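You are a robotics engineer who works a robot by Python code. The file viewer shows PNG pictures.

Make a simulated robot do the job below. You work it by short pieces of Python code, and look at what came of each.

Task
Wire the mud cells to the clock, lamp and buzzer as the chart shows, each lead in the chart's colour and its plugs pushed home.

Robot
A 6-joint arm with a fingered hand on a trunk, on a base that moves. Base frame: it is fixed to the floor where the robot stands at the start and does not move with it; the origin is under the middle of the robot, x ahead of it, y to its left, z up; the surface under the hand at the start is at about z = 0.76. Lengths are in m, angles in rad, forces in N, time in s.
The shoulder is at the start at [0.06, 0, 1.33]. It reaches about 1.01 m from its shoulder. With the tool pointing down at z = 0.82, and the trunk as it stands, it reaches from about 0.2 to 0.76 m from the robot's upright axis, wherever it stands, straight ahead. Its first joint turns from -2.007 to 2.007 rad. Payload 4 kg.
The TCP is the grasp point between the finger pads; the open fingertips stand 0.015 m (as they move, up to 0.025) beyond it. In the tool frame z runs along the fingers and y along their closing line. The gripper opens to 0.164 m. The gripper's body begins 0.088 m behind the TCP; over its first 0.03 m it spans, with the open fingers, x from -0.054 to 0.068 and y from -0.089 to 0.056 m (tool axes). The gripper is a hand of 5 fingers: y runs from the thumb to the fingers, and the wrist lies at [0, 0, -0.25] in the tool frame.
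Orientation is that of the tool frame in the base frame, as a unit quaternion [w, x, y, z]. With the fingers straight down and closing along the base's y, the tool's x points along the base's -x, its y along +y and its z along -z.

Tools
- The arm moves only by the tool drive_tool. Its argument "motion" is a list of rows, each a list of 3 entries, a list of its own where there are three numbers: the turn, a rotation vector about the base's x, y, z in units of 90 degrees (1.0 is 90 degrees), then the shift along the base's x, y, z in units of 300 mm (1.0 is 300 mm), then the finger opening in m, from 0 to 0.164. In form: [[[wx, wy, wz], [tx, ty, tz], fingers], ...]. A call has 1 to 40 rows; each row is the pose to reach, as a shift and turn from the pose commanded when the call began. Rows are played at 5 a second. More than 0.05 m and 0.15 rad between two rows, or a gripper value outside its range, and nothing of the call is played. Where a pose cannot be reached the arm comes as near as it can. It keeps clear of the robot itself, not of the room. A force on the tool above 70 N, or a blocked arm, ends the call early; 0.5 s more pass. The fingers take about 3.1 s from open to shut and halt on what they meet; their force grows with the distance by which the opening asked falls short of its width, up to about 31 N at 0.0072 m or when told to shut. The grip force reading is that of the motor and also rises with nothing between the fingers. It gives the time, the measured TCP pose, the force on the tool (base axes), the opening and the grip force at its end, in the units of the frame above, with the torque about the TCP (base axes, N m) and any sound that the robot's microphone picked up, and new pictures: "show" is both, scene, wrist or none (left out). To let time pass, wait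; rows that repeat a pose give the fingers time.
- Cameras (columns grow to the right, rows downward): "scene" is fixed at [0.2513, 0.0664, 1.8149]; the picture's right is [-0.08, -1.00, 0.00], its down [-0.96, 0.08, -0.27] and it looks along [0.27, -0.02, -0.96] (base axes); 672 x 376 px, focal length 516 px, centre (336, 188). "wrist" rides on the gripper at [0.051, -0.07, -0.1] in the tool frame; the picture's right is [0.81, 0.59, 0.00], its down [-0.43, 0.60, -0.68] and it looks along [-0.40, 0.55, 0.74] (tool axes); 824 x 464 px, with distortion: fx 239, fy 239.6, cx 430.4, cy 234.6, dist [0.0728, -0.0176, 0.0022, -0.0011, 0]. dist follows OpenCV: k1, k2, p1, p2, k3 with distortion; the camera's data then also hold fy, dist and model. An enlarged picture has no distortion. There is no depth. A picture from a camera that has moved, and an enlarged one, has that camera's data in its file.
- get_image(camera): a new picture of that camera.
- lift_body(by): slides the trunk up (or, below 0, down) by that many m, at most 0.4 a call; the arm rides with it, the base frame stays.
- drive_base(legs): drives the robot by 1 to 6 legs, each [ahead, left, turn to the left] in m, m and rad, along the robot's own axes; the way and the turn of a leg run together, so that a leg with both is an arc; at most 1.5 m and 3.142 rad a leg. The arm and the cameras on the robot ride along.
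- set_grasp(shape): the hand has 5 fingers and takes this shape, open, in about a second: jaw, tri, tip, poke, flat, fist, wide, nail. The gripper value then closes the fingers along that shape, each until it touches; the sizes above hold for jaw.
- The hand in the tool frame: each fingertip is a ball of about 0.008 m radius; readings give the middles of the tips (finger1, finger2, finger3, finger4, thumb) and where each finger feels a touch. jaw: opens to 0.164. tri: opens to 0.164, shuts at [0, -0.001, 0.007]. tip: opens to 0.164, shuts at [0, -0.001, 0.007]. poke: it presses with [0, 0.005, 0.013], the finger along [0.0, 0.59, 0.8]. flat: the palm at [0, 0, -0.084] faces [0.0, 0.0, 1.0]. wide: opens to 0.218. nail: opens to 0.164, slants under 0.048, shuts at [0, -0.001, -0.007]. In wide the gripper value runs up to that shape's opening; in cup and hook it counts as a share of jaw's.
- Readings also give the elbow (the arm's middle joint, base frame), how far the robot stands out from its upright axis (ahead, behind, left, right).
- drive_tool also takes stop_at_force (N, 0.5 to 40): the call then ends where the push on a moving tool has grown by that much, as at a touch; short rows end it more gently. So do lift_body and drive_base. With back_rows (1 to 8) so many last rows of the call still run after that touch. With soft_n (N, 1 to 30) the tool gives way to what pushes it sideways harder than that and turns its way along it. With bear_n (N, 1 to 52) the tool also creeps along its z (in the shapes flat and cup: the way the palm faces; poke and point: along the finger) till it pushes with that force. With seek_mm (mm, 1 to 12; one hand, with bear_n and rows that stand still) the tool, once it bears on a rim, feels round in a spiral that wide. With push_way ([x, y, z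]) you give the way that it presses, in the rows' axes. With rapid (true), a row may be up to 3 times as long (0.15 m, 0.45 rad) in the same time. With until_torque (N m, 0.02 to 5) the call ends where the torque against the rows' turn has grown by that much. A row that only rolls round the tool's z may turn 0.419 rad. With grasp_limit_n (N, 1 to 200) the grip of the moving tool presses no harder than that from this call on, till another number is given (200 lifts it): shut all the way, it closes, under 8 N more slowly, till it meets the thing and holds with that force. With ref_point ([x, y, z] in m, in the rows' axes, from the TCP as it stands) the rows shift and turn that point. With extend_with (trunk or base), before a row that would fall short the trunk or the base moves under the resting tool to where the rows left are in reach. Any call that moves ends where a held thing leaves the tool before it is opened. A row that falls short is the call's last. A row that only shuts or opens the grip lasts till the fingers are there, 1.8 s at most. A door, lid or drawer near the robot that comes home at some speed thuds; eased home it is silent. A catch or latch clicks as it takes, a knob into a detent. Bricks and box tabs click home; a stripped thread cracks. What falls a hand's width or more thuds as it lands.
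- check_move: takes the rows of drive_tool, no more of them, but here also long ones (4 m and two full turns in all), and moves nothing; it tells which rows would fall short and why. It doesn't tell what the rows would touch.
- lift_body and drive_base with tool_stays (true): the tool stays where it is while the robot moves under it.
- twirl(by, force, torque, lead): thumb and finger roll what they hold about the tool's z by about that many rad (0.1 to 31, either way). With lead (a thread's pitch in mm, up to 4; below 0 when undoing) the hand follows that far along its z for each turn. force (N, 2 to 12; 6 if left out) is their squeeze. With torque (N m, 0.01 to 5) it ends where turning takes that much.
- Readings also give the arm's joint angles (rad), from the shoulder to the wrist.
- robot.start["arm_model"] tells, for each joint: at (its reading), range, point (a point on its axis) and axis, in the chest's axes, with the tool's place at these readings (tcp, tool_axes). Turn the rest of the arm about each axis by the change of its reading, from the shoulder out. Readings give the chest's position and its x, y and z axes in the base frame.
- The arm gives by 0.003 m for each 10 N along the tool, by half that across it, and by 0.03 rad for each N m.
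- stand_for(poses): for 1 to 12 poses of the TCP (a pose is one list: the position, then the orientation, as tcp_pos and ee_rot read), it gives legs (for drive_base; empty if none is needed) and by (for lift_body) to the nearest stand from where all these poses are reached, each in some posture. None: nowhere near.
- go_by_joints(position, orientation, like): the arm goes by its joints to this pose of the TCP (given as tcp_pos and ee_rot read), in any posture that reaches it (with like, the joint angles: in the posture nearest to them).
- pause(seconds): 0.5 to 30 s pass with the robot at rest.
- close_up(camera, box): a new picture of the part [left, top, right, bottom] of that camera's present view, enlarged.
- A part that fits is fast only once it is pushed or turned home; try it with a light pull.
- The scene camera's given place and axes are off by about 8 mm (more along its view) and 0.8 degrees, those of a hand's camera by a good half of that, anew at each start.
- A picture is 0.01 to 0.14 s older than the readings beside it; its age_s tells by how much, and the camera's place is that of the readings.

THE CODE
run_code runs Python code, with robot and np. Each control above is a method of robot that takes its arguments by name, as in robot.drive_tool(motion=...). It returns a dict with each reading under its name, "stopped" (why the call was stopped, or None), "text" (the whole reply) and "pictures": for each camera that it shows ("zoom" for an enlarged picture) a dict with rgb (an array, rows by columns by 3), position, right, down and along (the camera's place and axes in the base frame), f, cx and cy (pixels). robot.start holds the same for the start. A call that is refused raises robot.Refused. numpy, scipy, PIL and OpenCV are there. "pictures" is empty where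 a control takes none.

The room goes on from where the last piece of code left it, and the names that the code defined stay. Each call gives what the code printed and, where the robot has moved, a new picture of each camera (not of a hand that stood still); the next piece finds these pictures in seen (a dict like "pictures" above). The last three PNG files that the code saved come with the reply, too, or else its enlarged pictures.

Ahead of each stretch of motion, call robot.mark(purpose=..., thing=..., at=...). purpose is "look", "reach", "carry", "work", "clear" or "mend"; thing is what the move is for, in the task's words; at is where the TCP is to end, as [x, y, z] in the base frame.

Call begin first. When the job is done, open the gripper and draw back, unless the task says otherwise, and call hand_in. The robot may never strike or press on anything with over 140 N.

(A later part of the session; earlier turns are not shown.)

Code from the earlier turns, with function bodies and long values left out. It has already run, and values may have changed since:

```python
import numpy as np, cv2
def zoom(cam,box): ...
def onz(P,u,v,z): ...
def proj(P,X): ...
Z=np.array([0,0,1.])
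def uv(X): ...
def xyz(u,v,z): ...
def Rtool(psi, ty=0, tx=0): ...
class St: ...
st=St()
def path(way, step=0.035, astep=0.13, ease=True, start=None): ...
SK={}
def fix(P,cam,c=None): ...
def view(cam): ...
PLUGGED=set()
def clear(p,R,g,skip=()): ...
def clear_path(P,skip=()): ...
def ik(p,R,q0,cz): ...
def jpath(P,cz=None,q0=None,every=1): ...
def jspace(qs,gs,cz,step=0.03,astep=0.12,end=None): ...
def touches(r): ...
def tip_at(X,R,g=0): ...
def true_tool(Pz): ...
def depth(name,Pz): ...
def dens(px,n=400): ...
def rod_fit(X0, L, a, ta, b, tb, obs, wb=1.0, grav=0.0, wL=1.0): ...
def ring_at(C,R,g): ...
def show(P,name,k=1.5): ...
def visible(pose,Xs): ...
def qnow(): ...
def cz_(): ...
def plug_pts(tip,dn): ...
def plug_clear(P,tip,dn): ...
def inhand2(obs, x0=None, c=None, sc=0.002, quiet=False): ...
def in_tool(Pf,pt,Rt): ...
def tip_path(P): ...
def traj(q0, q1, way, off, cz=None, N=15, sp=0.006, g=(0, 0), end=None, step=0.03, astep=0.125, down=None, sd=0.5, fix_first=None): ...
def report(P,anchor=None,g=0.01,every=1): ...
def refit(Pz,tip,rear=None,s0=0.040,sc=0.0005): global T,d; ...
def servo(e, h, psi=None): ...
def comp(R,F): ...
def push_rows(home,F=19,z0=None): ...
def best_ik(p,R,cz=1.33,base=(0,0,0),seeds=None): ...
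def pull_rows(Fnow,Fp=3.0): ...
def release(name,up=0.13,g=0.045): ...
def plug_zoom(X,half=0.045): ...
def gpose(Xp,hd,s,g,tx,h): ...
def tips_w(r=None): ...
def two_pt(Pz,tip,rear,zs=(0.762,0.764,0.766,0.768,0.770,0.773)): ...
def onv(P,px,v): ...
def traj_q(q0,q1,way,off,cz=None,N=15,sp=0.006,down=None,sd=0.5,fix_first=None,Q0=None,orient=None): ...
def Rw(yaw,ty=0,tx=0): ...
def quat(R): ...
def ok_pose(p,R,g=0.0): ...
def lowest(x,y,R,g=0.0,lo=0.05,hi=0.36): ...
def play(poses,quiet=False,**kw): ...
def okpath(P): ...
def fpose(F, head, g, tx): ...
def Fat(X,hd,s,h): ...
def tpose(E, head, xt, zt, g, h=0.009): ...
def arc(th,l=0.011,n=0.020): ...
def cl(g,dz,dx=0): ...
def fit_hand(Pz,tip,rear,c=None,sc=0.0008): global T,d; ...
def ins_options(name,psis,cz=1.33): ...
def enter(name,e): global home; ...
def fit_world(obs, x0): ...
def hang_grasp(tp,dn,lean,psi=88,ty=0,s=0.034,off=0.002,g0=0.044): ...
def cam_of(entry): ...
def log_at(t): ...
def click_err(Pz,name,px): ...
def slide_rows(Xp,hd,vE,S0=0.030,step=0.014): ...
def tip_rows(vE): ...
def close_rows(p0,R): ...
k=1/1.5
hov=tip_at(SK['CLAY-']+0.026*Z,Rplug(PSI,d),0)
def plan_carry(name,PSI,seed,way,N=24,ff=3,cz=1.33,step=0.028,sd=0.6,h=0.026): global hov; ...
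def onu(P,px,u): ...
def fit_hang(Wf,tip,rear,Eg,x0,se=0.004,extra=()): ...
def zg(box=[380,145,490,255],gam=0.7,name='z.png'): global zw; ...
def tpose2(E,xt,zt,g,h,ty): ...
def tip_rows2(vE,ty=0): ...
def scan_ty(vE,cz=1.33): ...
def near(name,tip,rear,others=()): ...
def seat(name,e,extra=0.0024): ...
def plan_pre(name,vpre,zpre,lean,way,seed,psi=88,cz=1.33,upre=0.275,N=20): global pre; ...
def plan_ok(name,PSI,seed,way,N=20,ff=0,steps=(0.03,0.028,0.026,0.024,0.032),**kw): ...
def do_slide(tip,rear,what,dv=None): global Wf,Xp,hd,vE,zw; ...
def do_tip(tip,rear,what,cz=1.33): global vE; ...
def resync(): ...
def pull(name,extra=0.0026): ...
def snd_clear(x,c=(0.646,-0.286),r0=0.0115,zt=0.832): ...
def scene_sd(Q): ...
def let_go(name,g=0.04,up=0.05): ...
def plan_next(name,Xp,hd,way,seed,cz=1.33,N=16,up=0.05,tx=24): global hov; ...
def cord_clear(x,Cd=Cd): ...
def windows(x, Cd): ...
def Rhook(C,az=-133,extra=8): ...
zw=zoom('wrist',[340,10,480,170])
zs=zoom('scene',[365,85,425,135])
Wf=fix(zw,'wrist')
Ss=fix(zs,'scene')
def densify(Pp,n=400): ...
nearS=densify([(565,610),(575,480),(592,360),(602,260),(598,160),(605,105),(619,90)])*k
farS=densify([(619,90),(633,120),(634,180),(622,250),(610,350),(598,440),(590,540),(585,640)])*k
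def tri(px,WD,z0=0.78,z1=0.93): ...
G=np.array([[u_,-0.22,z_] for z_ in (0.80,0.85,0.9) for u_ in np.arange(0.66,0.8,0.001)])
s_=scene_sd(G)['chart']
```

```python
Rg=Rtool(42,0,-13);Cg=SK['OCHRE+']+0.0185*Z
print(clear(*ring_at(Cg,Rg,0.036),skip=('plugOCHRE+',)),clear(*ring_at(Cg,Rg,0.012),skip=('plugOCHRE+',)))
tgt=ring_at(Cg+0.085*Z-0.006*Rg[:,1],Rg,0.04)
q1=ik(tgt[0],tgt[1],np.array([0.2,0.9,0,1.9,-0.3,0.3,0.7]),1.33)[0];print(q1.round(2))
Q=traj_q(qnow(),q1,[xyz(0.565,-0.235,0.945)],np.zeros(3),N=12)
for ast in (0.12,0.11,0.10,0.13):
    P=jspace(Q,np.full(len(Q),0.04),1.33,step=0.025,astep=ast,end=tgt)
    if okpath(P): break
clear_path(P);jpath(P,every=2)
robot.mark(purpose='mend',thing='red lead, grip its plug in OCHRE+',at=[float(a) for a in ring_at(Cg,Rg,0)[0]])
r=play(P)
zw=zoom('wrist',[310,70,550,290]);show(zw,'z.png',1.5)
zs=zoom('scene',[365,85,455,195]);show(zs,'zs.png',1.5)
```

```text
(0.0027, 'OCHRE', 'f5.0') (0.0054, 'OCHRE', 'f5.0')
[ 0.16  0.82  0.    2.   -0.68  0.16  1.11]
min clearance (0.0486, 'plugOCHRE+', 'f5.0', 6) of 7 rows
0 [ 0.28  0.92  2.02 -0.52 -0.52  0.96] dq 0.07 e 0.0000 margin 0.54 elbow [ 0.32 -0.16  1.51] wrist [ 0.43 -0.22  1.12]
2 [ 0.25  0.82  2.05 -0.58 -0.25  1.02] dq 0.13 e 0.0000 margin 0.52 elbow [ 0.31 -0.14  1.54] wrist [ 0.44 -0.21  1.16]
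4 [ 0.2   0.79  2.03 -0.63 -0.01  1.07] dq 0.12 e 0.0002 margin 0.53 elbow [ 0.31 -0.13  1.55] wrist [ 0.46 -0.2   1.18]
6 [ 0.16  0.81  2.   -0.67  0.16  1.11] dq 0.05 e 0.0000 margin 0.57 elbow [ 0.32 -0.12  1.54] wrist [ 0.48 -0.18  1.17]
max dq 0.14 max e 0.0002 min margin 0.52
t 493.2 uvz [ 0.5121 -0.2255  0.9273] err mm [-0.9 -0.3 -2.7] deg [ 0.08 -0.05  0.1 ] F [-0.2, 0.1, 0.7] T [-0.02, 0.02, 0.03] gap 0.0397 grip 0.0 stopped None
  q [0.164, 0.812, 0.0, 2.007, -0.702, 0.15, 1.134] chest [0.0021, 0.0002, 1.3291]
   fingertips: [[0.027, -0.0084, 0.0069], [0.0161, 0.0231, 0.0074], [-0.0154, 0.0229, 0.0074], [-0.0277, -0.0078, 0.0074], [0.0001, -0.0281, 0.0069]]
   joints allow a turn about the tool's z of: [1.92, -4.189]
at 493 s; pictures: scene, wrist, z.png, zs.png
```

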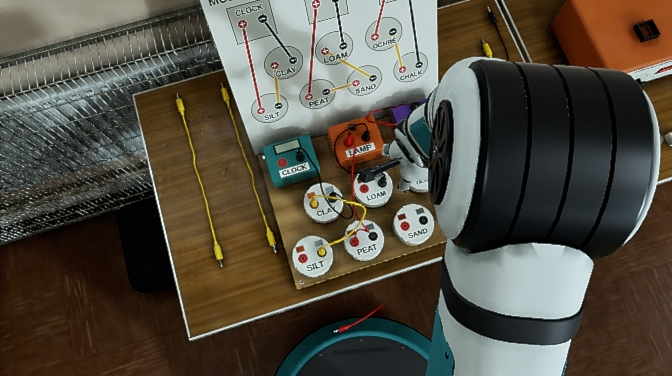

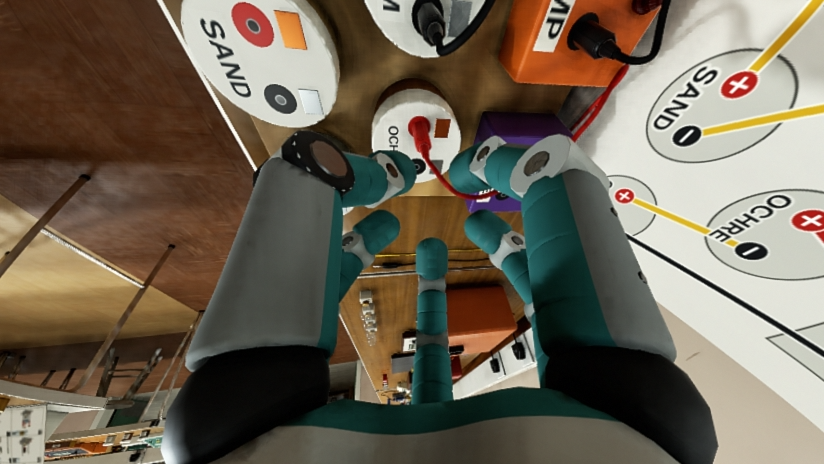

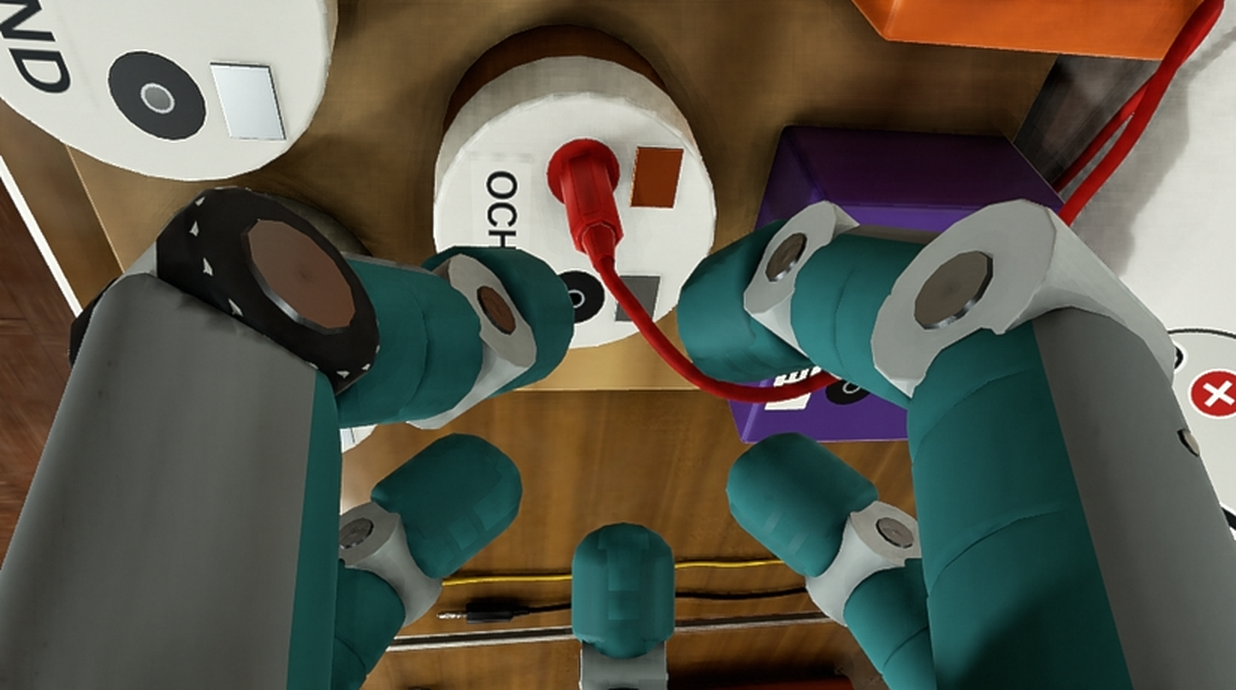

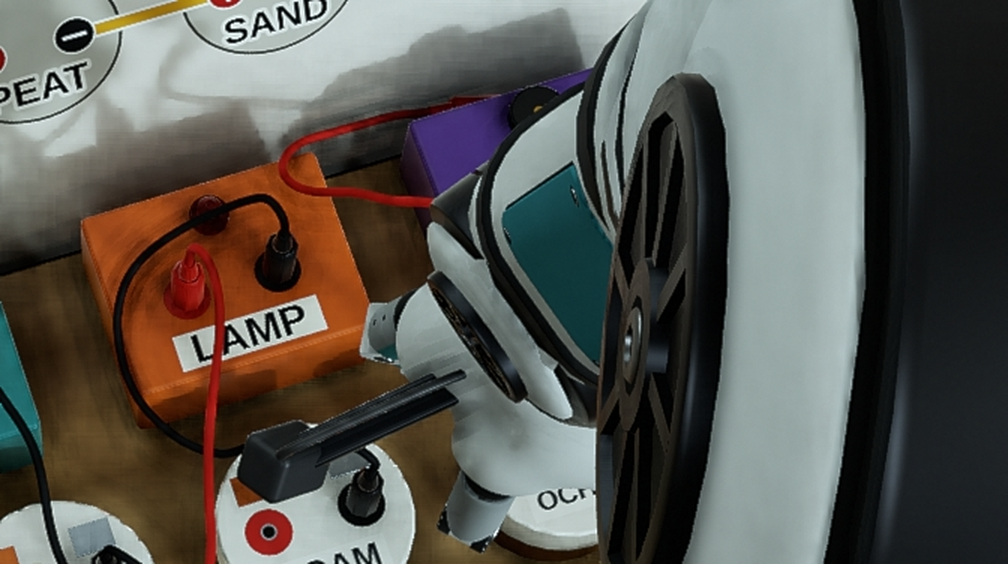

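```python
st.p=st.p-0.0012*Z
Rg=Rtool(84,0,-8);Cg=SK['OCHRE+']+0.0190*Z
print(clear(*ring_at(Cg,Rg,0.034),skip=('plugOCHRE+',)),clear(*ring_at(Cg,Rg,0.034),skip=('plugOCHRE+','OCHRE')))
Pa=path([ring_at(Cg+0.083*Z-0.004*Rg[:,1],Rtool(66,0,-9),0.04),ring_at(Cg+0.06*Z-0.002*Rg[:,1],Rg,0.04)],step=0.02,astep=0.11);jpath(Pa,every=1);assert okpath(Pa)
r=play(Pa)
zw=zoom('wrist',[310,70,550,310]);show(zw,'z.png',1.5)
```

```text
(0.0055, 'OCHRE', 'f5.0') (0.011, 'plugLOAM-', 'f1.1')
0 [ 0.17  0.82  1.99 -0.56  0.16  0.94] dq 0.20 e 0.0000 margin 0.57 elbow [ 0.32 -0.12  1.54] wrist [ 0.48 -0.19  1.17]
1 [ 0.19  0.82  1.98 -0.33  0.16  0.59] dq 0.34 e 0.0001 margin 0.58 elbow [ 0.32 -0.13  1.54] wrist [ 0.48 -0.2   1.17]
2 [ 0.2   0.82  1.97 -0.16  0.18  0.3 ] dq 0.29 e 0.0000 margin 0.59 elbow [ 0.32 -0.13  1.54] wrist [ 0.48 -0.2   1.18]
3 [ 0.21  0.82  1.96 -0.03  0.19  0.06] dq 0.24 e 0.0000 margin 0.60 elbow [ 0.32 -0.14  1.54] wrist [ 0.48 -0.21  1.18]
4 [ 0.22  0.83  1.95  0.06  0.21 -0.14] dq 0.20 e 0.0000 margin 0.61 elbow [ 0.32 -0.14  1.54] wrist [ 0.48 -0.22  1.18]
5 [ 0.23  0.85  1.94  0.13  0.22 -0.32] dq 0.18 e 0.0000 margin 0.63 elbow [ 0.32 -0.14  1.53] wrist [ 0.48 -0.22  1.17]
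6 [ 0.24  0.88  1.91  0.2   0.22 -0.49] dq 0.17 e 0.0000 margin 0.65 elbow [ 0.32 -0.15  1.53] wrist [ 0.48 -0.22  1.16]
7 [ 0.24  0.89  1.9   0.23  0.22 -0.58] dq 0.09 e 0.0001 margin 0.66 elbow [ 0.32 -0.15  1.52] wrist [ 0.48 -0.23  1.15]
max dq 0.34 max e 0.0001 min margin 0.57
t 495.1 uvz [ 0.5142 -0.2289  0.905 ] err mm [-1.2  1.3 -1.7] deg [-0.09 -0.21  0.36] F [-0.2, 0.2, 0.3] T [0.0, 0.0, -0.01] gap 0.0397 grip 0.1 stopped None
  q [0.244, 0.887, 0.0, 1.915, 0.243, 0.211, -0.606] chest [0.0022, 0.0, 1.3291]
   fingertips: [[0.027, -0.0084, 0.0069], [0.0161, 0.0231, 0.0074], [-0.0154, 0.0229, 0.0074], [-0.0277, -0.0078, 0.0074], [0.0001, -0.0281, 0.0069]]
   joints allow a turn about the tool's z of: [3.665, -2.443]
at 495 s; pictures: scene, wrist, z.png
```

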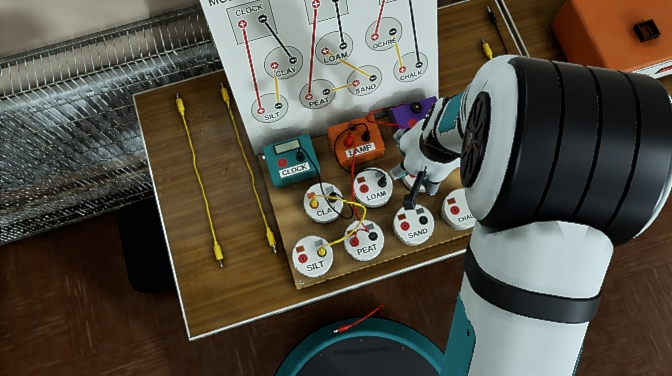

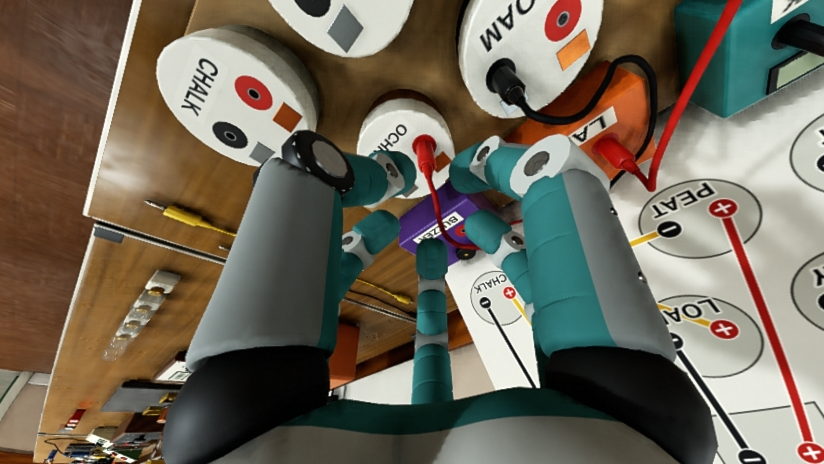

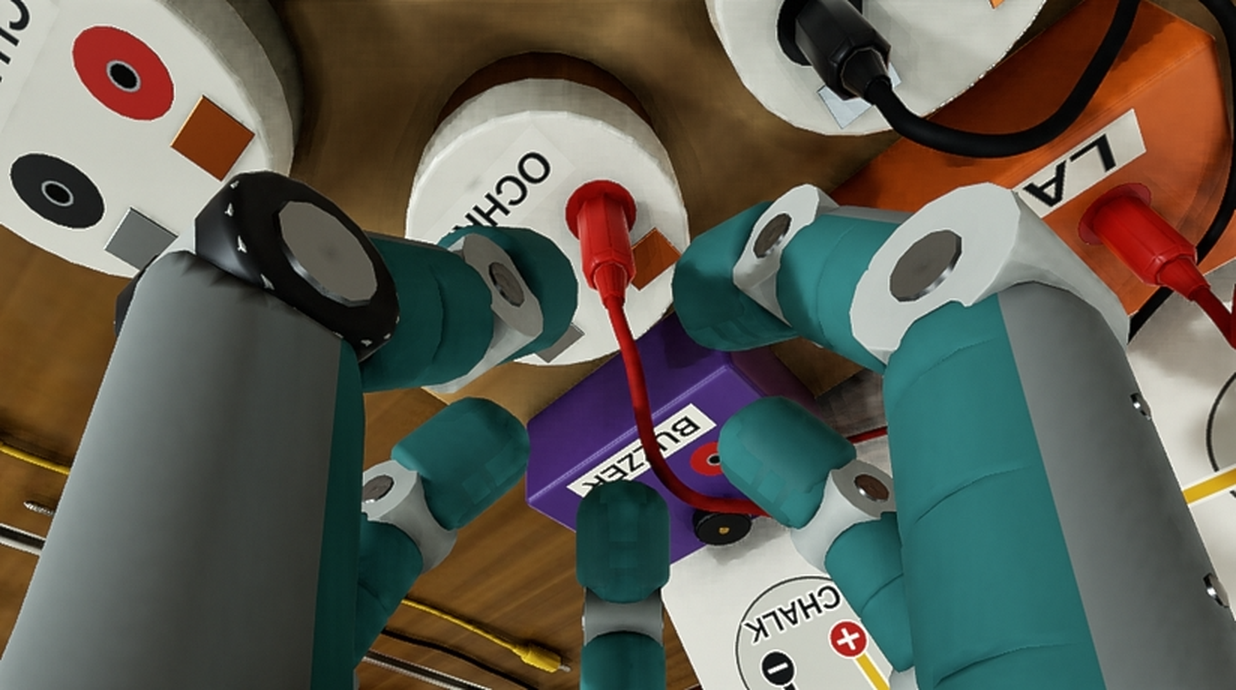

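```python
Wf=fix(zw,'wrist');S_=onz(Wf,601*k,210*k,0.822);pt,Rt=true_tool(zw);off=S_-pt+st.p-SK['OCHRE+'];print((uv(S_-SK['OCHRE+'])*1e3).round(1),(uv(off)*1e3).round(1))
Cg=SK['OCHRE+']+0.0195*Z+np.r_[off[:2],0]*0.7+0.001*Z
Pb=path([ring_at(Cg+0.03*Z,Rg,0.036),ring_at(Cg,Rg,0.032)],step=0.016);assert okpath(Pb)
r=play(Pb);print(tips_w());zg(gam=0.9)
```

```text
[-2.2  1.2 -0. ] [-0.6  0.8  1.2]
t 496.5 uvz [ 0.5178 -0.2302  0.8476] err mm [ 1.2  0.1 -0.9] deg [-0.17 -0.14  0.19] F [-0.2, -0.4, 1.1] T [0.03, 0.0, -0.02] gap 0.0309 grip 0.1 stopped None
  q [0.243, 1.038, 0.0, 1.826, 0.34, 0.15, -0.7] chest [0.0023, 0.0, 1.3291]
   fingertips: [[0.0229, -0.0072, 0.007], [0.014, 0.0192, 0.0068], [-0.0136, 0.0198, 0.0069], [-0.0229, -0.0068, 0.0065], [-0.0001, -0.0243, 0.0067]]
   joints allow a turn about the tool's z of: [3.665, -2.269]
[[ 0.514  -0.2068  0.8396]
 [ 0.5391 -0.2183  0.8435]
 [ 0.5369 -0.2458  0.8436]
 [ 0.5097 -0.2524  0.8403]
 [ 0.4948 -0.228   0.8375]]
at 497 s; pictures: scene, wrist, z.png
```

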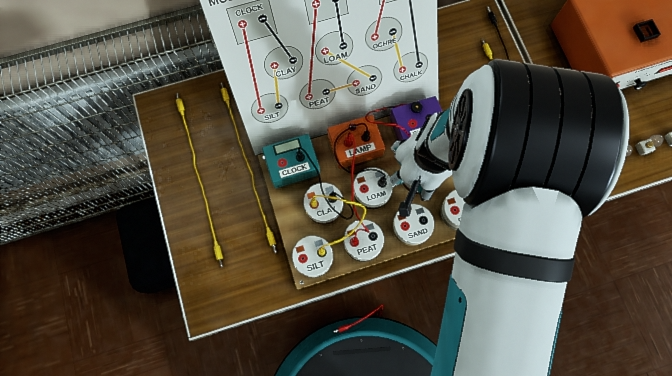

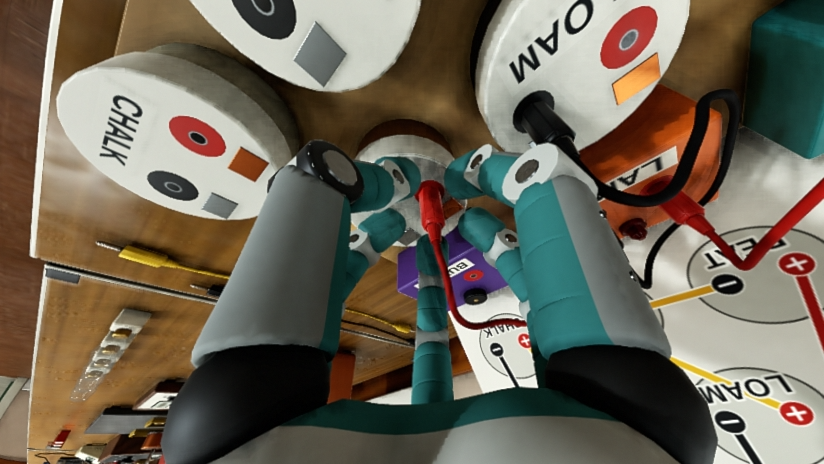

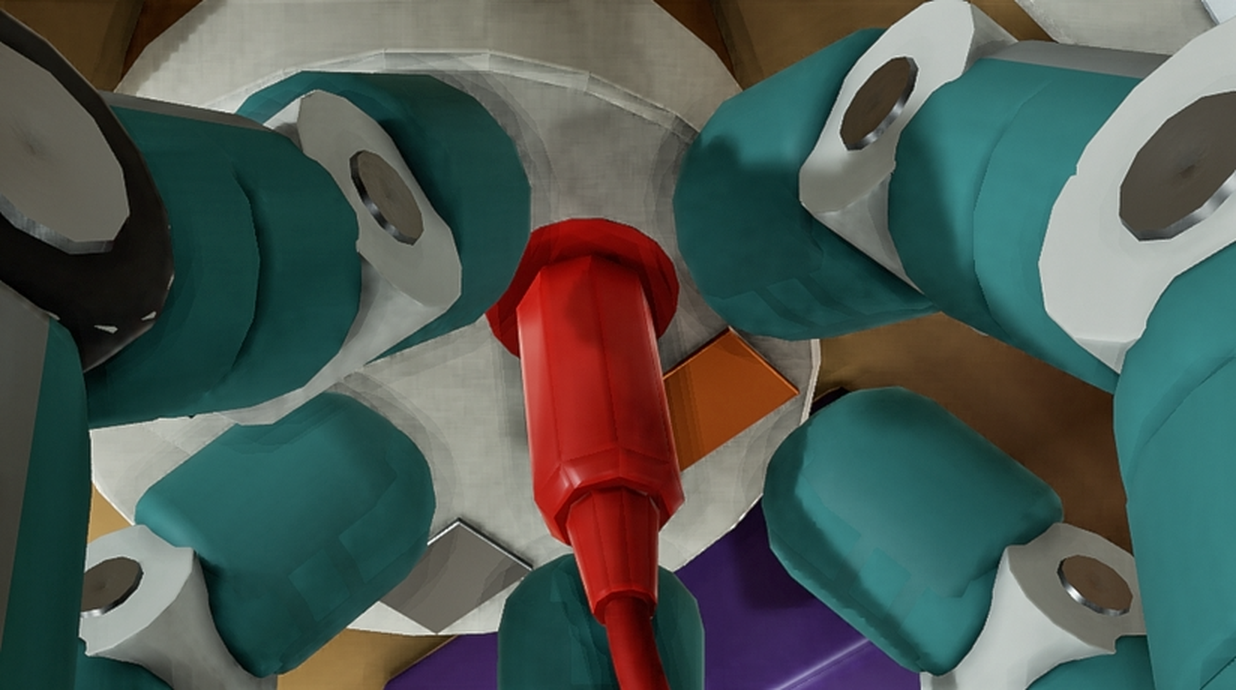

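```python
p0,R0=st.p-0.002*Z,st.R.copy()
r=play([(p0,R0,0.022),(p0,R0,0.0)],grasp_limit_n=24);view('wrist')
if len(touches(r))<3: r=play([(p0,R0,0.0)])
robot.mark(purpose='mend',thing='red lead, unplug it from OCHRE+',at=[float(a) for a in p0+0.028*Z])
P=[(p0+h*Z,R0,0.0) for h in (0.002,0.004,0.007,0.011,0.016,0.022,0.028)]
r=play(P,stop_at_force=22);PLUGGED.discard('OCHRE+');zg(gam=0.9)
```

```text
t 498.0 uvz [ 0.5162 -0.231   0.8441] err mm [-0.2 -1.1 -2.4] deg [-0.17 -0.14  0.19] F [-0.7, -0.7, -1.1] T [0.01, 0.04, 0.01] gap 0.0057 grip 23.7 stopped None
  q [0.243, 1.045, 0.0, 1.822, 0.344, 0.148, -0.705] chest [0.0023, -0.0001, 1.3291]
   fingertips: [[0.0105, -0.0029, 0.0059], [0.0071, 0.0103, 0.0073], [-0.0066, 0.0094, 0.0066], [-0.0103, -0.0044, 0.007], [-0.0004, -0.0109, 0.0072]]
   touch: [[0.0053, -0.0017, 0.0068], [0.0039, 0.0059, 0.006], [-0.0043, 0.0058, 0.0065], [-0.007, -0.0014, 0.0071], [0.0002, -0.0059, 0.008]]
   joints allow a turn about the tool's z of: [3.665, -2.269]
t 499.9 uvz [ 0.5171 -0.2292  0.874 ] err mm [ 0.3  0.9 -0.5] deg [-0.17 -0.14  0.19] F [0.5, 0.4, 0.0] T [0.0, 0.01, 0.01] gap 0.005 grip 24.1 stopped None
  q [0.243, 0.97, 0.0, 1.866, 0.29, 0.176, -0.649] chest [0.0022, 0.0001, 1.3291]
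   fingertips: [[0.0099, -0.0038, 0.0058], [0.0071, 0.0103, 0.0073], [-0.0066, 0.0094, 0.0066], [-0.0103, -0.0028, 0.0057], [0.0006, -0.0095, 0.0076]]
   touch: [[0.0051, -0.002, 0.0057], [0.0039, 0.0056, 0.0064], [-0.0039, 0.0059, 0.0062], [-0.005, -0.0019, 0.0065], [-0.0005, -0.0068, 0.0072]]
   joints allow a turn about the tool's z of: [3.665, -2.443]
   heard: pop
at 500 s; pictures: scene, wrist, z.png
```

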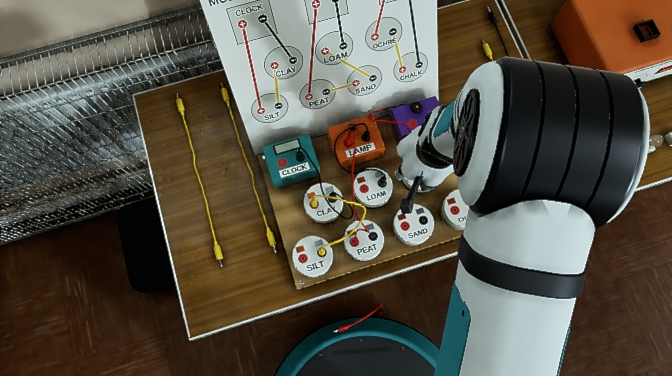

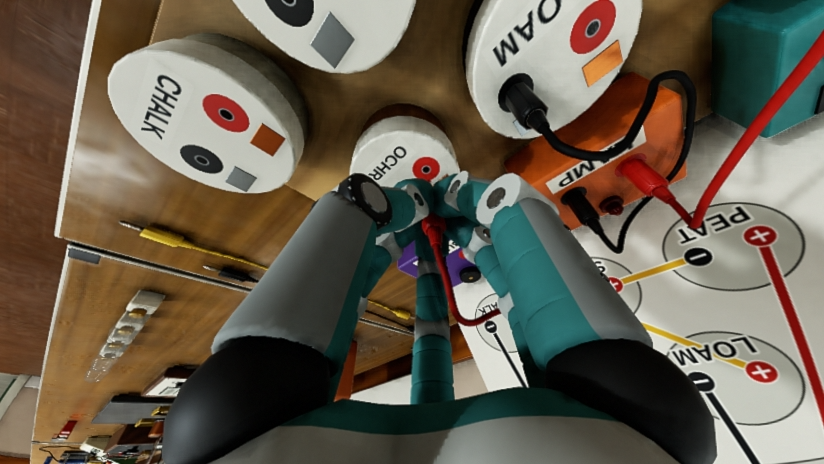

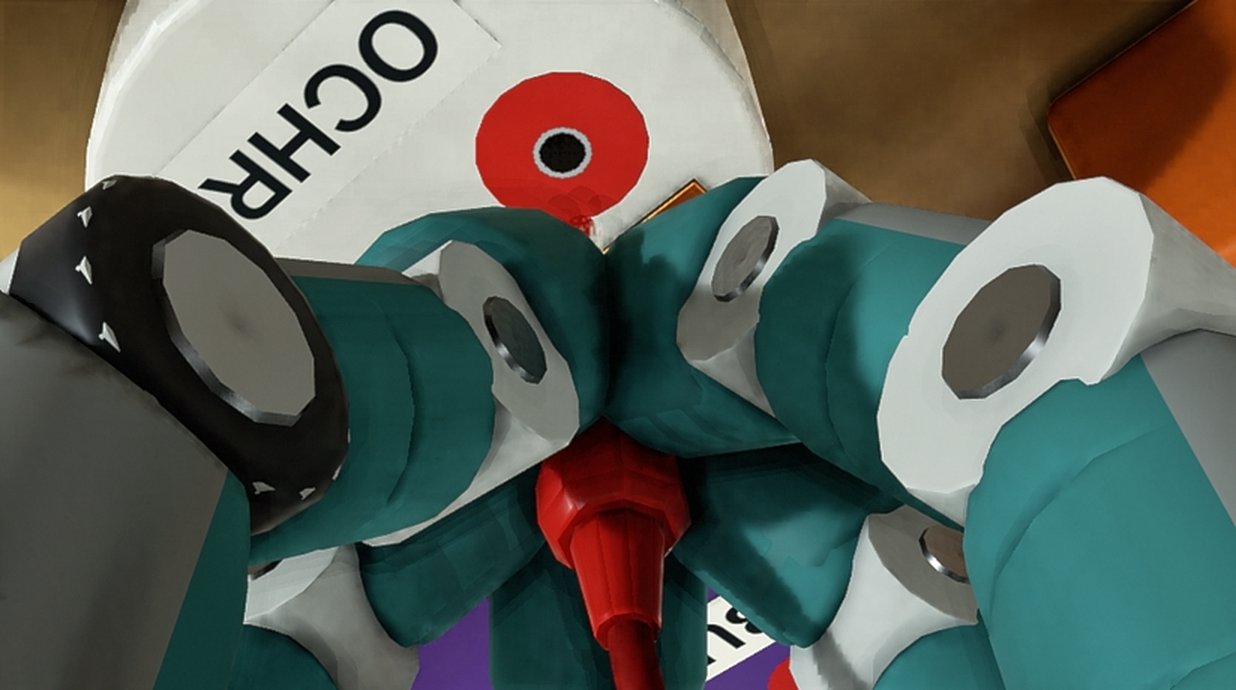

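```python
print([ (l['clock'],[x for x in l['text'].split('\n') if 'heard' in x]) for l in st.log[-40:] if 'heard' in l['text']])
fit_hand(zw,(579*k,216*k),(627*k,627*k))
top=tip_at(xyz(0.60,-0.275,1.15),Rtool(70,0,0),0.0)
P=path([tip_at(xyz(0.535,-0.24,0.92),Rtool(82,0,-5),0.0),tip_at(xyz(0.585,-0.265,1.04),Rtool(76,0,-2),0.0),top],step=0.024);jpath(P,every=4);clear_path(P[1:]);assert okpath(P)
robot.mark(purpose='mend',thing='red lead, lift it out from behind the buzzer',at=[float(a) for a in top[0]])
r=play(P,grasp_limit_n=18)
zs=zoom('scene',[345,25,475,195]);show(zs,'zs.png',1.5)
```

```text
[(405.0, ['heard: snap']), (439.4, ['heard: snap']), (464.4, ['heard: snap']), (468.1, ['heard: pop']), (499.9, ['heard: pop'])]
T [ 0.0007 -0.0035  0.0395] d [ 0.003 -0.123  0.992] tilt 7.1 sd [0.0004 0.0004 0.0009 0.0078 0.01  ] cost 0.5
 s of fingers [0.0334, 0.0337, 0.0343, 0.0337, 0.0309] world dir [ 0.02 -0.   -1.  ]
0 [ 0.24  0.95  1.86  0.22  0.21 -0.56] dq 0.08 e 0.0000 margin 0.70 elbow [ 0.33 -0.15  1.5 ] wrist [ 0.49 -0.23  1.13]
4 [ 0.23  0.78  1.82  0.05  0.47 -0.35] dq 0.07 e 0.0000 margin 0.74 elbow [ 0.31 -0.13  1.55] wrist [ 0.52 -0.24  1.23]
8 [ 0.22  0.71  1.66  0.01  0.74 -0.23] dq 0.07 e 0.0000 margin 0.68 elbow [ 0.29 -0.13  1.57] wrist [ 0.57 -0.26  1.31]
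12 [ 0.22  0.63  1.52  0.    0.98 -0.13] dq 0.06 e 0.0000 margin 0.43 elbow [ 0.27 -0.12  1.59] wrist [ 0.6  -0.27  1.4 ]
14 [ 0.22  0.6   1.47 -0.    1.07 -0.1 ] dq 0.03 e 0.0001 margin 0.34 elbow [ 0.27 -0.11  1.6 ] wrist [ 0.6  -0.28  1.44]
max dq 0.08 max e 0.0001 min margin 0.34
min clearance (0.0575, 'plugLOAM-', 'f1.0', 0) of 14 rows
t 503.3 uvz [ 0.6026 -0.2769  1.1917] err mm [-0.5 -0.1  2.2] deg [0.   0.   0.32] F [-0.3, -0.3, -0.9] T [0.0, -0.03, 0.02] gap 0.0047 grip 17.9 stopped None
  q [0.227, 0.59, 0.0, 1.48, 0.002, 1.07, -0.11] chest [0.0022, 0.0, 1.3291]
   fingertips: [[0.0099, -0.0038, 0.0058], [0.0071, 0.0103, 0.0073], [-0.0066, 0.0094, 0.0066], [-0.0103, -0.0028, 0.0057], [0.0006, -0.0095, 0.0076]]
   touch: [[0.0057, -0.0031, 0.0068], [0.0032, 0.0059, 0.0069], [-0.0037, 0.007, 0.0075], [-0.0056, -0.0028, 0.0069], [0.0, -0.0066, 0.006]]
   joints allow a turn about the tool's z of: [2.967, -2.793]
at 503 s; pictures: scene, wrist, zs.png
```

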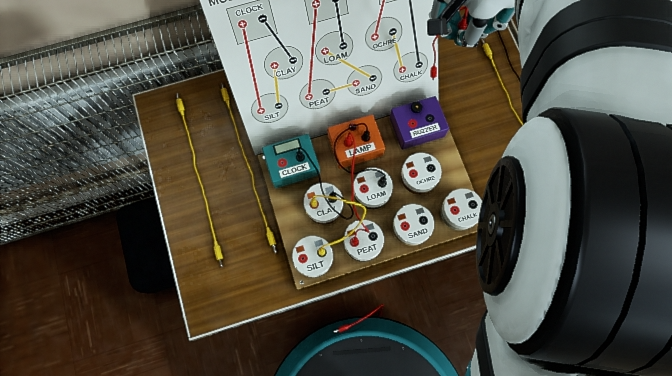

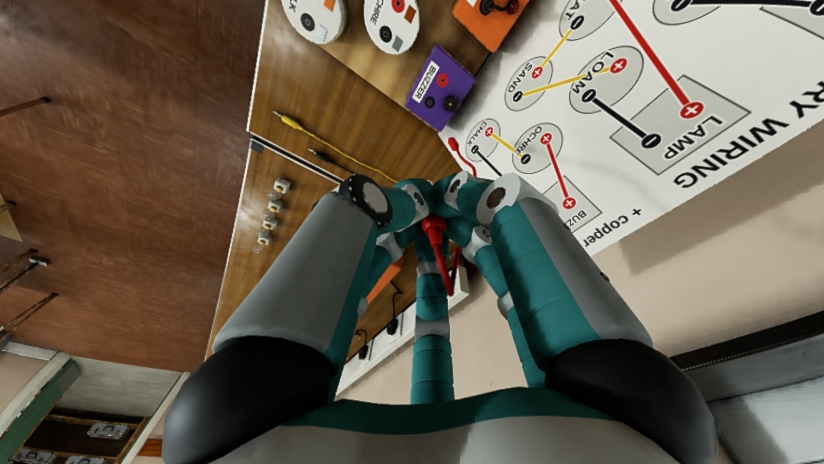

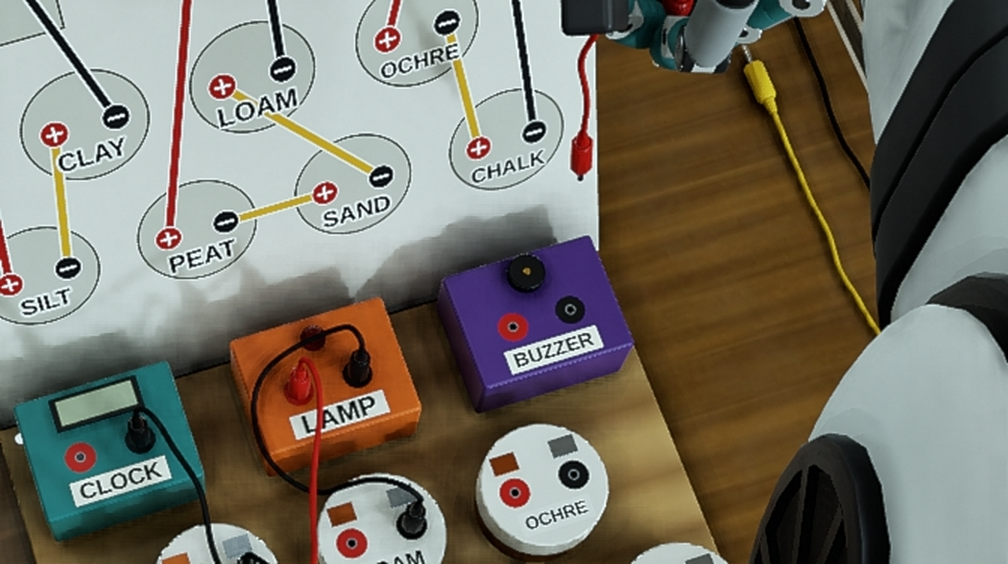

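```python
PSI=-86
way=[xyz(0.50,-0.285,1.15),xyz(0.38,-0.29,1.14),xyz(0.29,-0.285,1.08),xyz(0.275,-0.27,0.97),xyz(0.29,-0.255,0.895),xyz(0.35,-0.25,0.868),xyz(0.43,-0.248,0.86),xyz(0.49,-0.238,0.853)]
P=plan_ok('OCHRE+',PSI,[0.15,1.1,0,1.5,-0.1,0.6,2.7],way,N=26,ff=0,steps=(0.03,0.031,0.028,0.032));report(P,every=3);jpath(P,every=3)
assert min(clear(*x)[0] for x in P)>0.02
robot.mark(purpose='carry',thing='red lead, first plug back to OCHRE+',at=[float(a) for a in hov[0]])
r=play(P);zg(gam=0.9)
```

```text
end q [ 0.19  1.03  0.    1.66 -0.1   0.58  2.75]
min clear (0.0382, 'plugLOAM-', 'f4.0') 29 rows
max dq 0.12 max e 0.0001 min margin 0.25
0 [ 0.589 -0.276  1.15 ] (0.2602, 'chart', 'f2.2')  dir [-0.11  0.05 -0.99] win [ 0.9 -0.4  0. ]
3 [ 0.52  -0.283  1.148] (0.3158, 'chart', 'f2.2')  dir [-0.11  0.07 -0.99] win [ 0.7 -0.7 -0. ]
6 [ 0.449 -0.288  1.144] (0.3247, 'plugLOAM-', 'f1.0')  dir [-0.09  0.08 -0.99] win [ 0.4 -0.9  0. ]
9 [ 0.379 -0.29   1.137] (0.3371, 'plugLOAM-', 'f1.0')  dir [-0.08  0.08 -0.99] win [ 0.1 -1.   0. ]
12 [ 0.31  -0.286  1.101] (0.3055, 'CHALK', 'f1.0')  dir [-0.11  0.1  -0.99] win [-0.2 -1.   0.1]
15 [ 0.28  -0.279  1.028] (0.2414, 'CHALK', 'f1.0')  dir [-0.12  0.13 -0.98] win [-0.6 -0.8  0.1]
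18 [ 0.279 -0.265  0.941] (0.1628, 'CHALK', 'f1.0')  dir [-0.13  0.15 -0.98] win [-0.7 -0.7  0.1]
21 [ 0.325 -0.251  0.874] (0.0864, 'CHALK', 'f1.0')  dir [-0.11  0.13 -0.99] win [-0.9 -0.5  0.2]
24 [ 0.415 -0.249  0.861] (0.0609, 'CHALK', 'f1.0')  dir [-0.05  0.06 -1.  ] win [-0.9 -0.3  0.2]
27 [ 0.504 -0.235  0.851] (0.0427, 'plugLOAM-', 'f4.1')  dir [-0.01  0.01 -1.  ] win [-1.  -0.1  0.1]
28 [ 0.518 -0.231  0.848] (0.0382, 'plugLOAM-', 'f4.0')  dir [ 0.  0. -1.] win [-1.  -0.1  0.1]
0 [ 0.23  0.58  1.51 -0.    1.06 -0.05] dq 0.06 e 0.0001 margin 0.36 elbow [ 0.26 -0.11  1.6 ] wrist [ 0.59 -0.28  1.44]
3 [ 0.29  0.44  1.74 -0.03  0.98  0.26] dq 0.11 e 0.0000 margin 0.43 elbow [ 0.22 -0.1   1.63] wrist [ 0.53 -0.28  1.44]
6 [ 0.36  0.31  1.94 -0.07  0.91  0.58] dq 0.10 e 0.0000 margin 0.50 elbow [ 0.18 -0.09  1.65] wrist [ 0.46 -0.28  1.43]
9 [ 0.43  0.2   2.11 -0.11  0.87  0.89] dq 0.10 e 0.0000 margin 0.46 elbow [ 0.14 -0.08  1.67] wrist [ 0.4  -0.28  1.43]
12 [ 0.52  0.19  2.24 -0.16  0.81  1.19] dq 0.10 e 0.0000 margin 0.33 elbow [ 0.13 -0.09  1.67] wrist [ 0.35 -0.28  1.39]
15 [ 0.56  0.36  2.28 -0.19  0.68  1.54] dq 0.12 e 0.0000 margin 0.29 elbow [ 0.17 -0.13  1.65] wrist [ 0.33 -0.29  1.31]
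18 [ 0.55  0.61  2.22 -0.2   0.53  1.85] dq 0.10 e 0.0000 margin 0.34 elbow [ 0.23 -0.18  1.6 ] wrist [ 0.34 -0.29  1.22]
21 [ 0.44  0.82  2.08 -0.18  0.46  2.16] dq 0.10 e 0.0000 margin 0.48 elbow [ 0.28 -0.19  1.54] wrist [ 0.38 -0.27  1.16]
24 [ 0.31  0.91  1.91 -0.14  0.49  2.44] dq 0.09 e 0.0000 margin 0.57 elbow [ 0.32 -0.17  1.52] wrist [ 0.46 -0.26  1.15]
27 [ 0.2   1.    1.69 -0.11  0.56  2.7 ] dq 0.09 e 0.0000 margin 0.30 elbow [ 0.35 -0.15  1.49] wrist [ 0.54 -0.23  1.14]
28 [ 0.19  1.02  1.66 -0.1   0.58  2.75] dq 0.04 e 0.0000 margin 0.25 elbow [ 0.35 -0.14  1.48] wrist [ 0.55 -0.23  1.14]
max dq 0.12 max e 0.0001 min margin 0.25
t 511.4 uvz [ 0.5203 -0.2306  0.8874] err mm [ 1.2 -0.3 -0.3] deg [-0.28  0.08  0.17] F [-0.4, 1.1, -0.6] T [0.01, 0.03, 0.01] gap 0.0047 grip 18.0 stopped None
  q [0.187, 1.018, 0.0, 1.663, -0.106, 0.571, 2.749] chest [0.0025, 0.0002, 1.3291]
   fingertips: [[0.0099, -0.0038, 0.0058], [0.0071, 0.0103, 0.0073], [-0.0072, 0.0088, 0.0069], [-0.0103, -0.0028, 0.0057], [0.0006, -0.0095, 0.0076]]
   touch: [[0.0057, -0.0022, 0.0058], [0.0045, 0.0063, 0.007], [-0.0039, 0.0065, 0.0063], [-0.0051, -0.0015, 0.0065], [0.0004, -0.0063, 0.0073]]
   joints allow a turn about the tool's z of: [0.175, -5.76]
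at 512 s; pictures: scene, wrist, z.png
```

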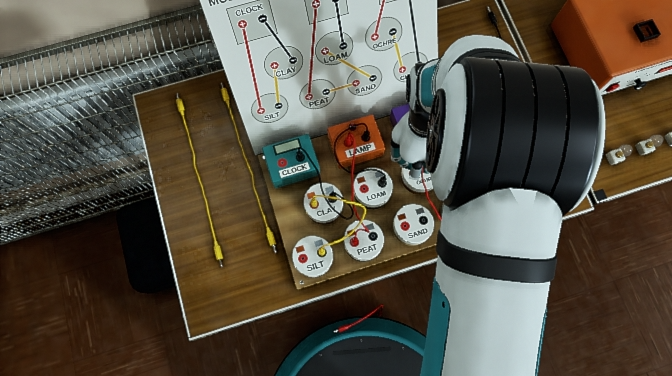

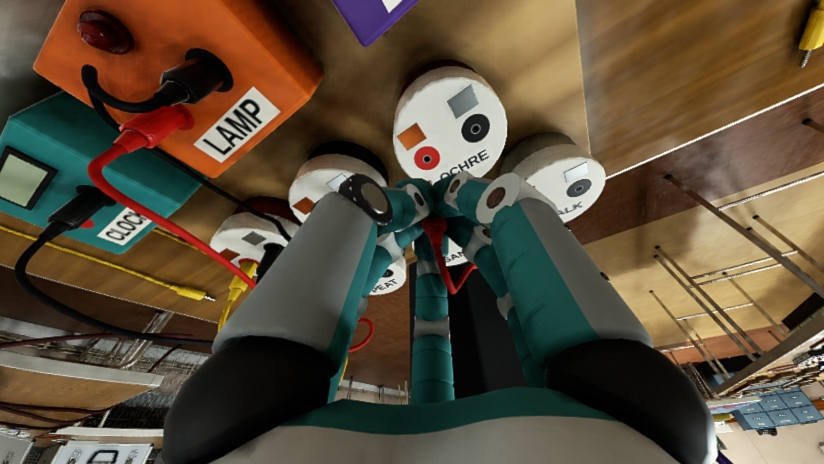

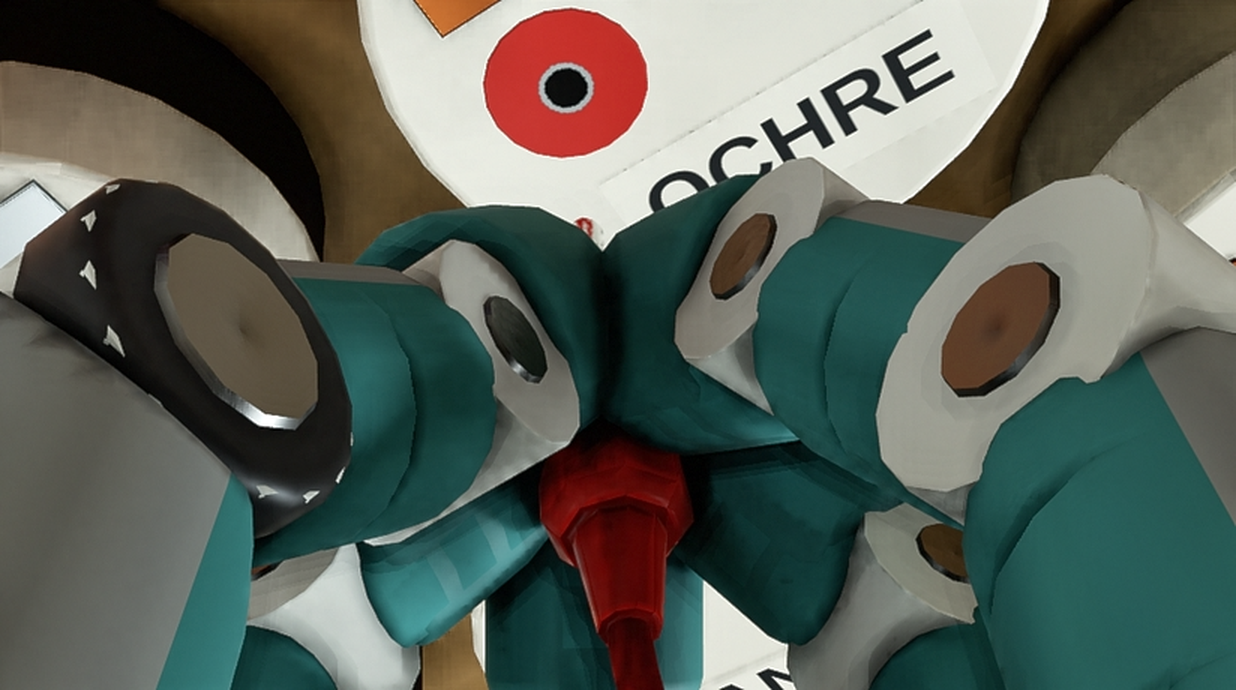

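```python
near('OCHRE+',(585,219),(631,625),['OCHRE-'])
```

```text
T [ 0.001  -0.0028  0.0397] d [ 0.001 -0.112  0.994] tilt 6.4 sd [0.0004 0.0005 0.0009 0.0078 0.0099] cost 0.4
 s of fingers [0.0336, 0.0337, 0.0339, 0.0338, 0.0312] world dir [-0.01 -0.   -1.  ]
OCHRE+ d(uv) mm [0.7 1.1] R 9.42 q 1.0 | OCHRE- d(uv) mm [0.7 1. ] R 9.4 q 1.0 | 
tip - socket mm [-0.53  0.09 25.25] seen dir [-0.01   -0.0042 -0.9999]
(0.0286, 'OCHRE', 'f5.0')
t 512.4 uvz [ 0.519  -0.2308  0.8681] err mm [-0.1 -0.6  0.7] deg [0.11 0.24 0.15] F [-0.2, 0.0, -0.1] T [0.03, 0.01, 0.01] gap 0.0047 grip 18.0 stopped None
  q [0.192, 1.063, 0.0, 1.644, -0.096, 0.538, 2.735] chest [0.0025, 0.0001, 1.3291]
   fingertips: [[0.0099, -0.0038, 0.0058], [0.0071, 0.0103, 0.0073], [-0.0072, 0.0088, 0.0069], [-0.0103, -0.0028, 0.0057], [0.0006, -0.0095, 0.0076]]
   touch: [[0.0057, -0.0026, 0.0065], [0.0047, 0.0056, 0.0071], [-0.0038, 0.005, 0.0073], [-0.0054, -0.0019, 0.0058], [-0.0003, -0.0057, 0.0066]]
   joints allow a turn about the tool's z of: [0.175, -5.76]
at 512 s; pictures: scene, wrist, z.png
```

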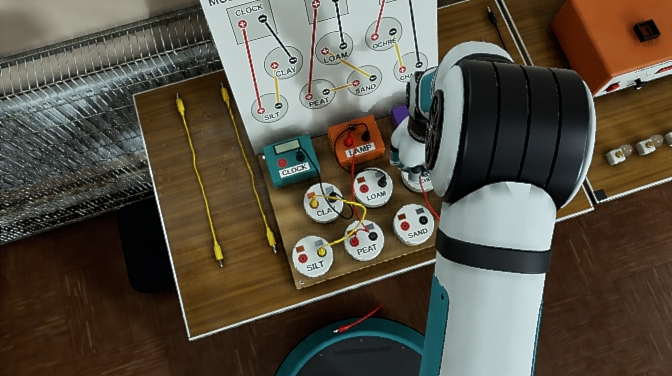

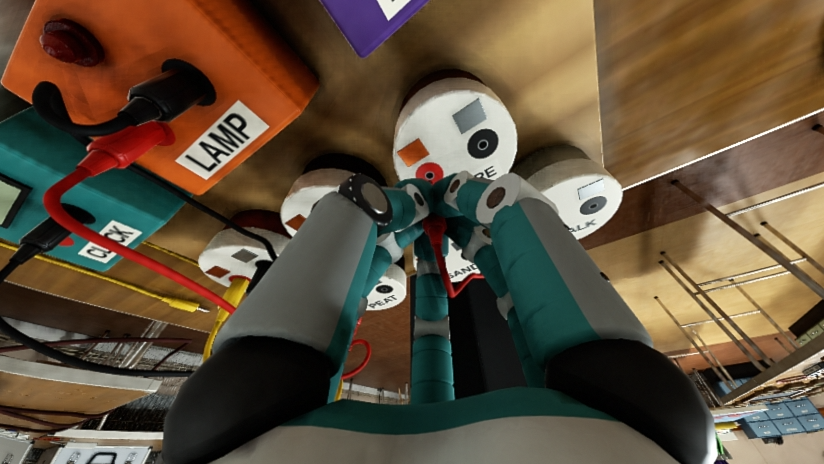

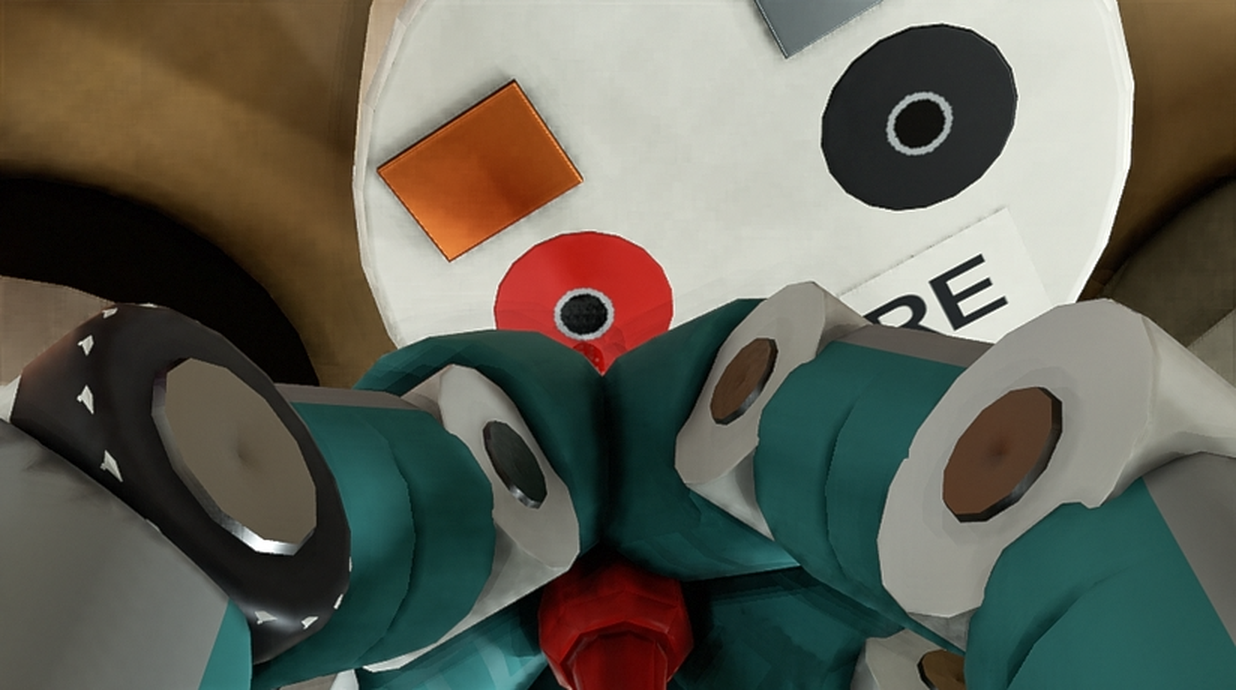

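```python
e=click_err(zw,'OCHRE+',(584*k,313*k))
ok=seat('OCHRE+',e,0.0022)
if ok:
    P=plan_pre('OCHRE+',-0.25,0.705,36,[xyz(0.50,-0.235,0.945),xyz(0.40,-0.25,0.945),xyz(0.29,-0.25,0.885),xyz(0.272,-0.25,0.79)],[0.9,1.7,0,2.0,-0.8,-1.0,-0.6],upre=0.282);clear_path(P[3:])
```

```text
tip - socket mm [-0.48  0.4   4.59] socket vs map [ 0.2 -0.2  0. ]
t 514.2 uvz [ 0.5191 -0.2304  0.8525] err mm [-0.5  0.2  1.6] deg [0.04 0.15 0.16] F [0.1, 0.3, 3.4] T [0.01, -0.03, 0.02] gap 0.0047 grip 17.6 stopped None
  q [0.192, 1.103, 0.0, 1.618, -0.098, 0.524, 2.737] chest [0.0023, 0.0001, 1.3291]
   fingertips: [[0.0099, -0.0038, 0.0058], [0.0071, 0.0103, 0.0073], [-0.0072, 0.0088, 0.0069], [-0.0103, -0.0028, 0.0057], [0.0006, -0.0095, 0.0076]]
   touch: [[0.0063, -0.0023, 0.006], [0.0036, 0.0057, 0.0071], [-0.0042, 0.0059, 0.0068], [-0.0045, -0.0017, 0.0053], [-0.0005, -0.0067, 0.0062]]
   joints allow a turn about the tool's z of: [0.175, -5.76]
left to home mm 6.0
t 515.4 uvz [ 0.5214 -0.2303  0.8441] err mm [2.  0.9 4.9] deg [0.13 0.08 0.15] F [-0.1, -2.2, 13.6] T [-0.02, 0.08, 0.02] gap 0.0053 grip 21.8 stopped None
  q [0.192, 1.124, 0.0, 1.602, -0.099, 0.518, 2.74] chest [0.0003, 0.0003, 1.3296]
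   fingertips: [[0.0099, -0.0038, 0.0058], [0.0056, 0.0101, 0.0072], [-0.0072, 0.0091, 0.0068], [-0.0103, -0.0028, 0.0057], [0.0006, -0.0095, 0.0076]]
   touch: [[0.0058, -0.0006, 0.0061], [0.0043, 0.0061, 0.0061], [-0.0042, 0.0062, 0.0073], [-0.0049, -0.0008, 0.006], [-0.0001, -0.0057, 0.0075]]
   joints allow a turn about the tool's z of: [0.175, -5.76]
   heard: snap
snap True
tip - socket (model) mm [  0.6   0.2 -19.5]
t 516.1 uvz [ 0.5212 -0.2305  0.8445] err mm [ 1.7  0.9 -0.9] deg [0.11 0.24 0.22] F [-0.3, 1.6, 1.0] T [0.01, -0.02, 0.02] gap 0.0053 grip 22.1 stopped None
  q [0.192, 1.119, 0.0, 1.606, -0.099, 0.518, 2.738] chest [0.0019, 0.0021, 1.3296]
   fingertips: [[0.0099, -0.0038, 0.0058], [0.0056, 0.0101, 0.0072], [-0.0072, 0.0091, 0.0068], [-0.0103, -0.0028, 0.0057], [0.0006, -0.0095, 0.0076]]
   touch: [[0.0062, -0.0021, 0.0059], [0.0041, 0.0063, 0.0072], [-0.0035, 0.0063, 0.0069], [-0.0053, -0.0006, 0.0061], [0.0, -0.0051, 0.0064]]
   joints allow a turn about the tool's z of: [0.175, -5.76]
tip - socket (model) mm [  0.5   0.  -19. ]
pre q [ 1.04  1.54  0.    1.98 -0.86 -0.82 -0.49]
min clearance (0.0275, 'plugOCHRE+', 'f5.0', 0) of 26 rows
at 516 s; pictures: scene, wrist
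```

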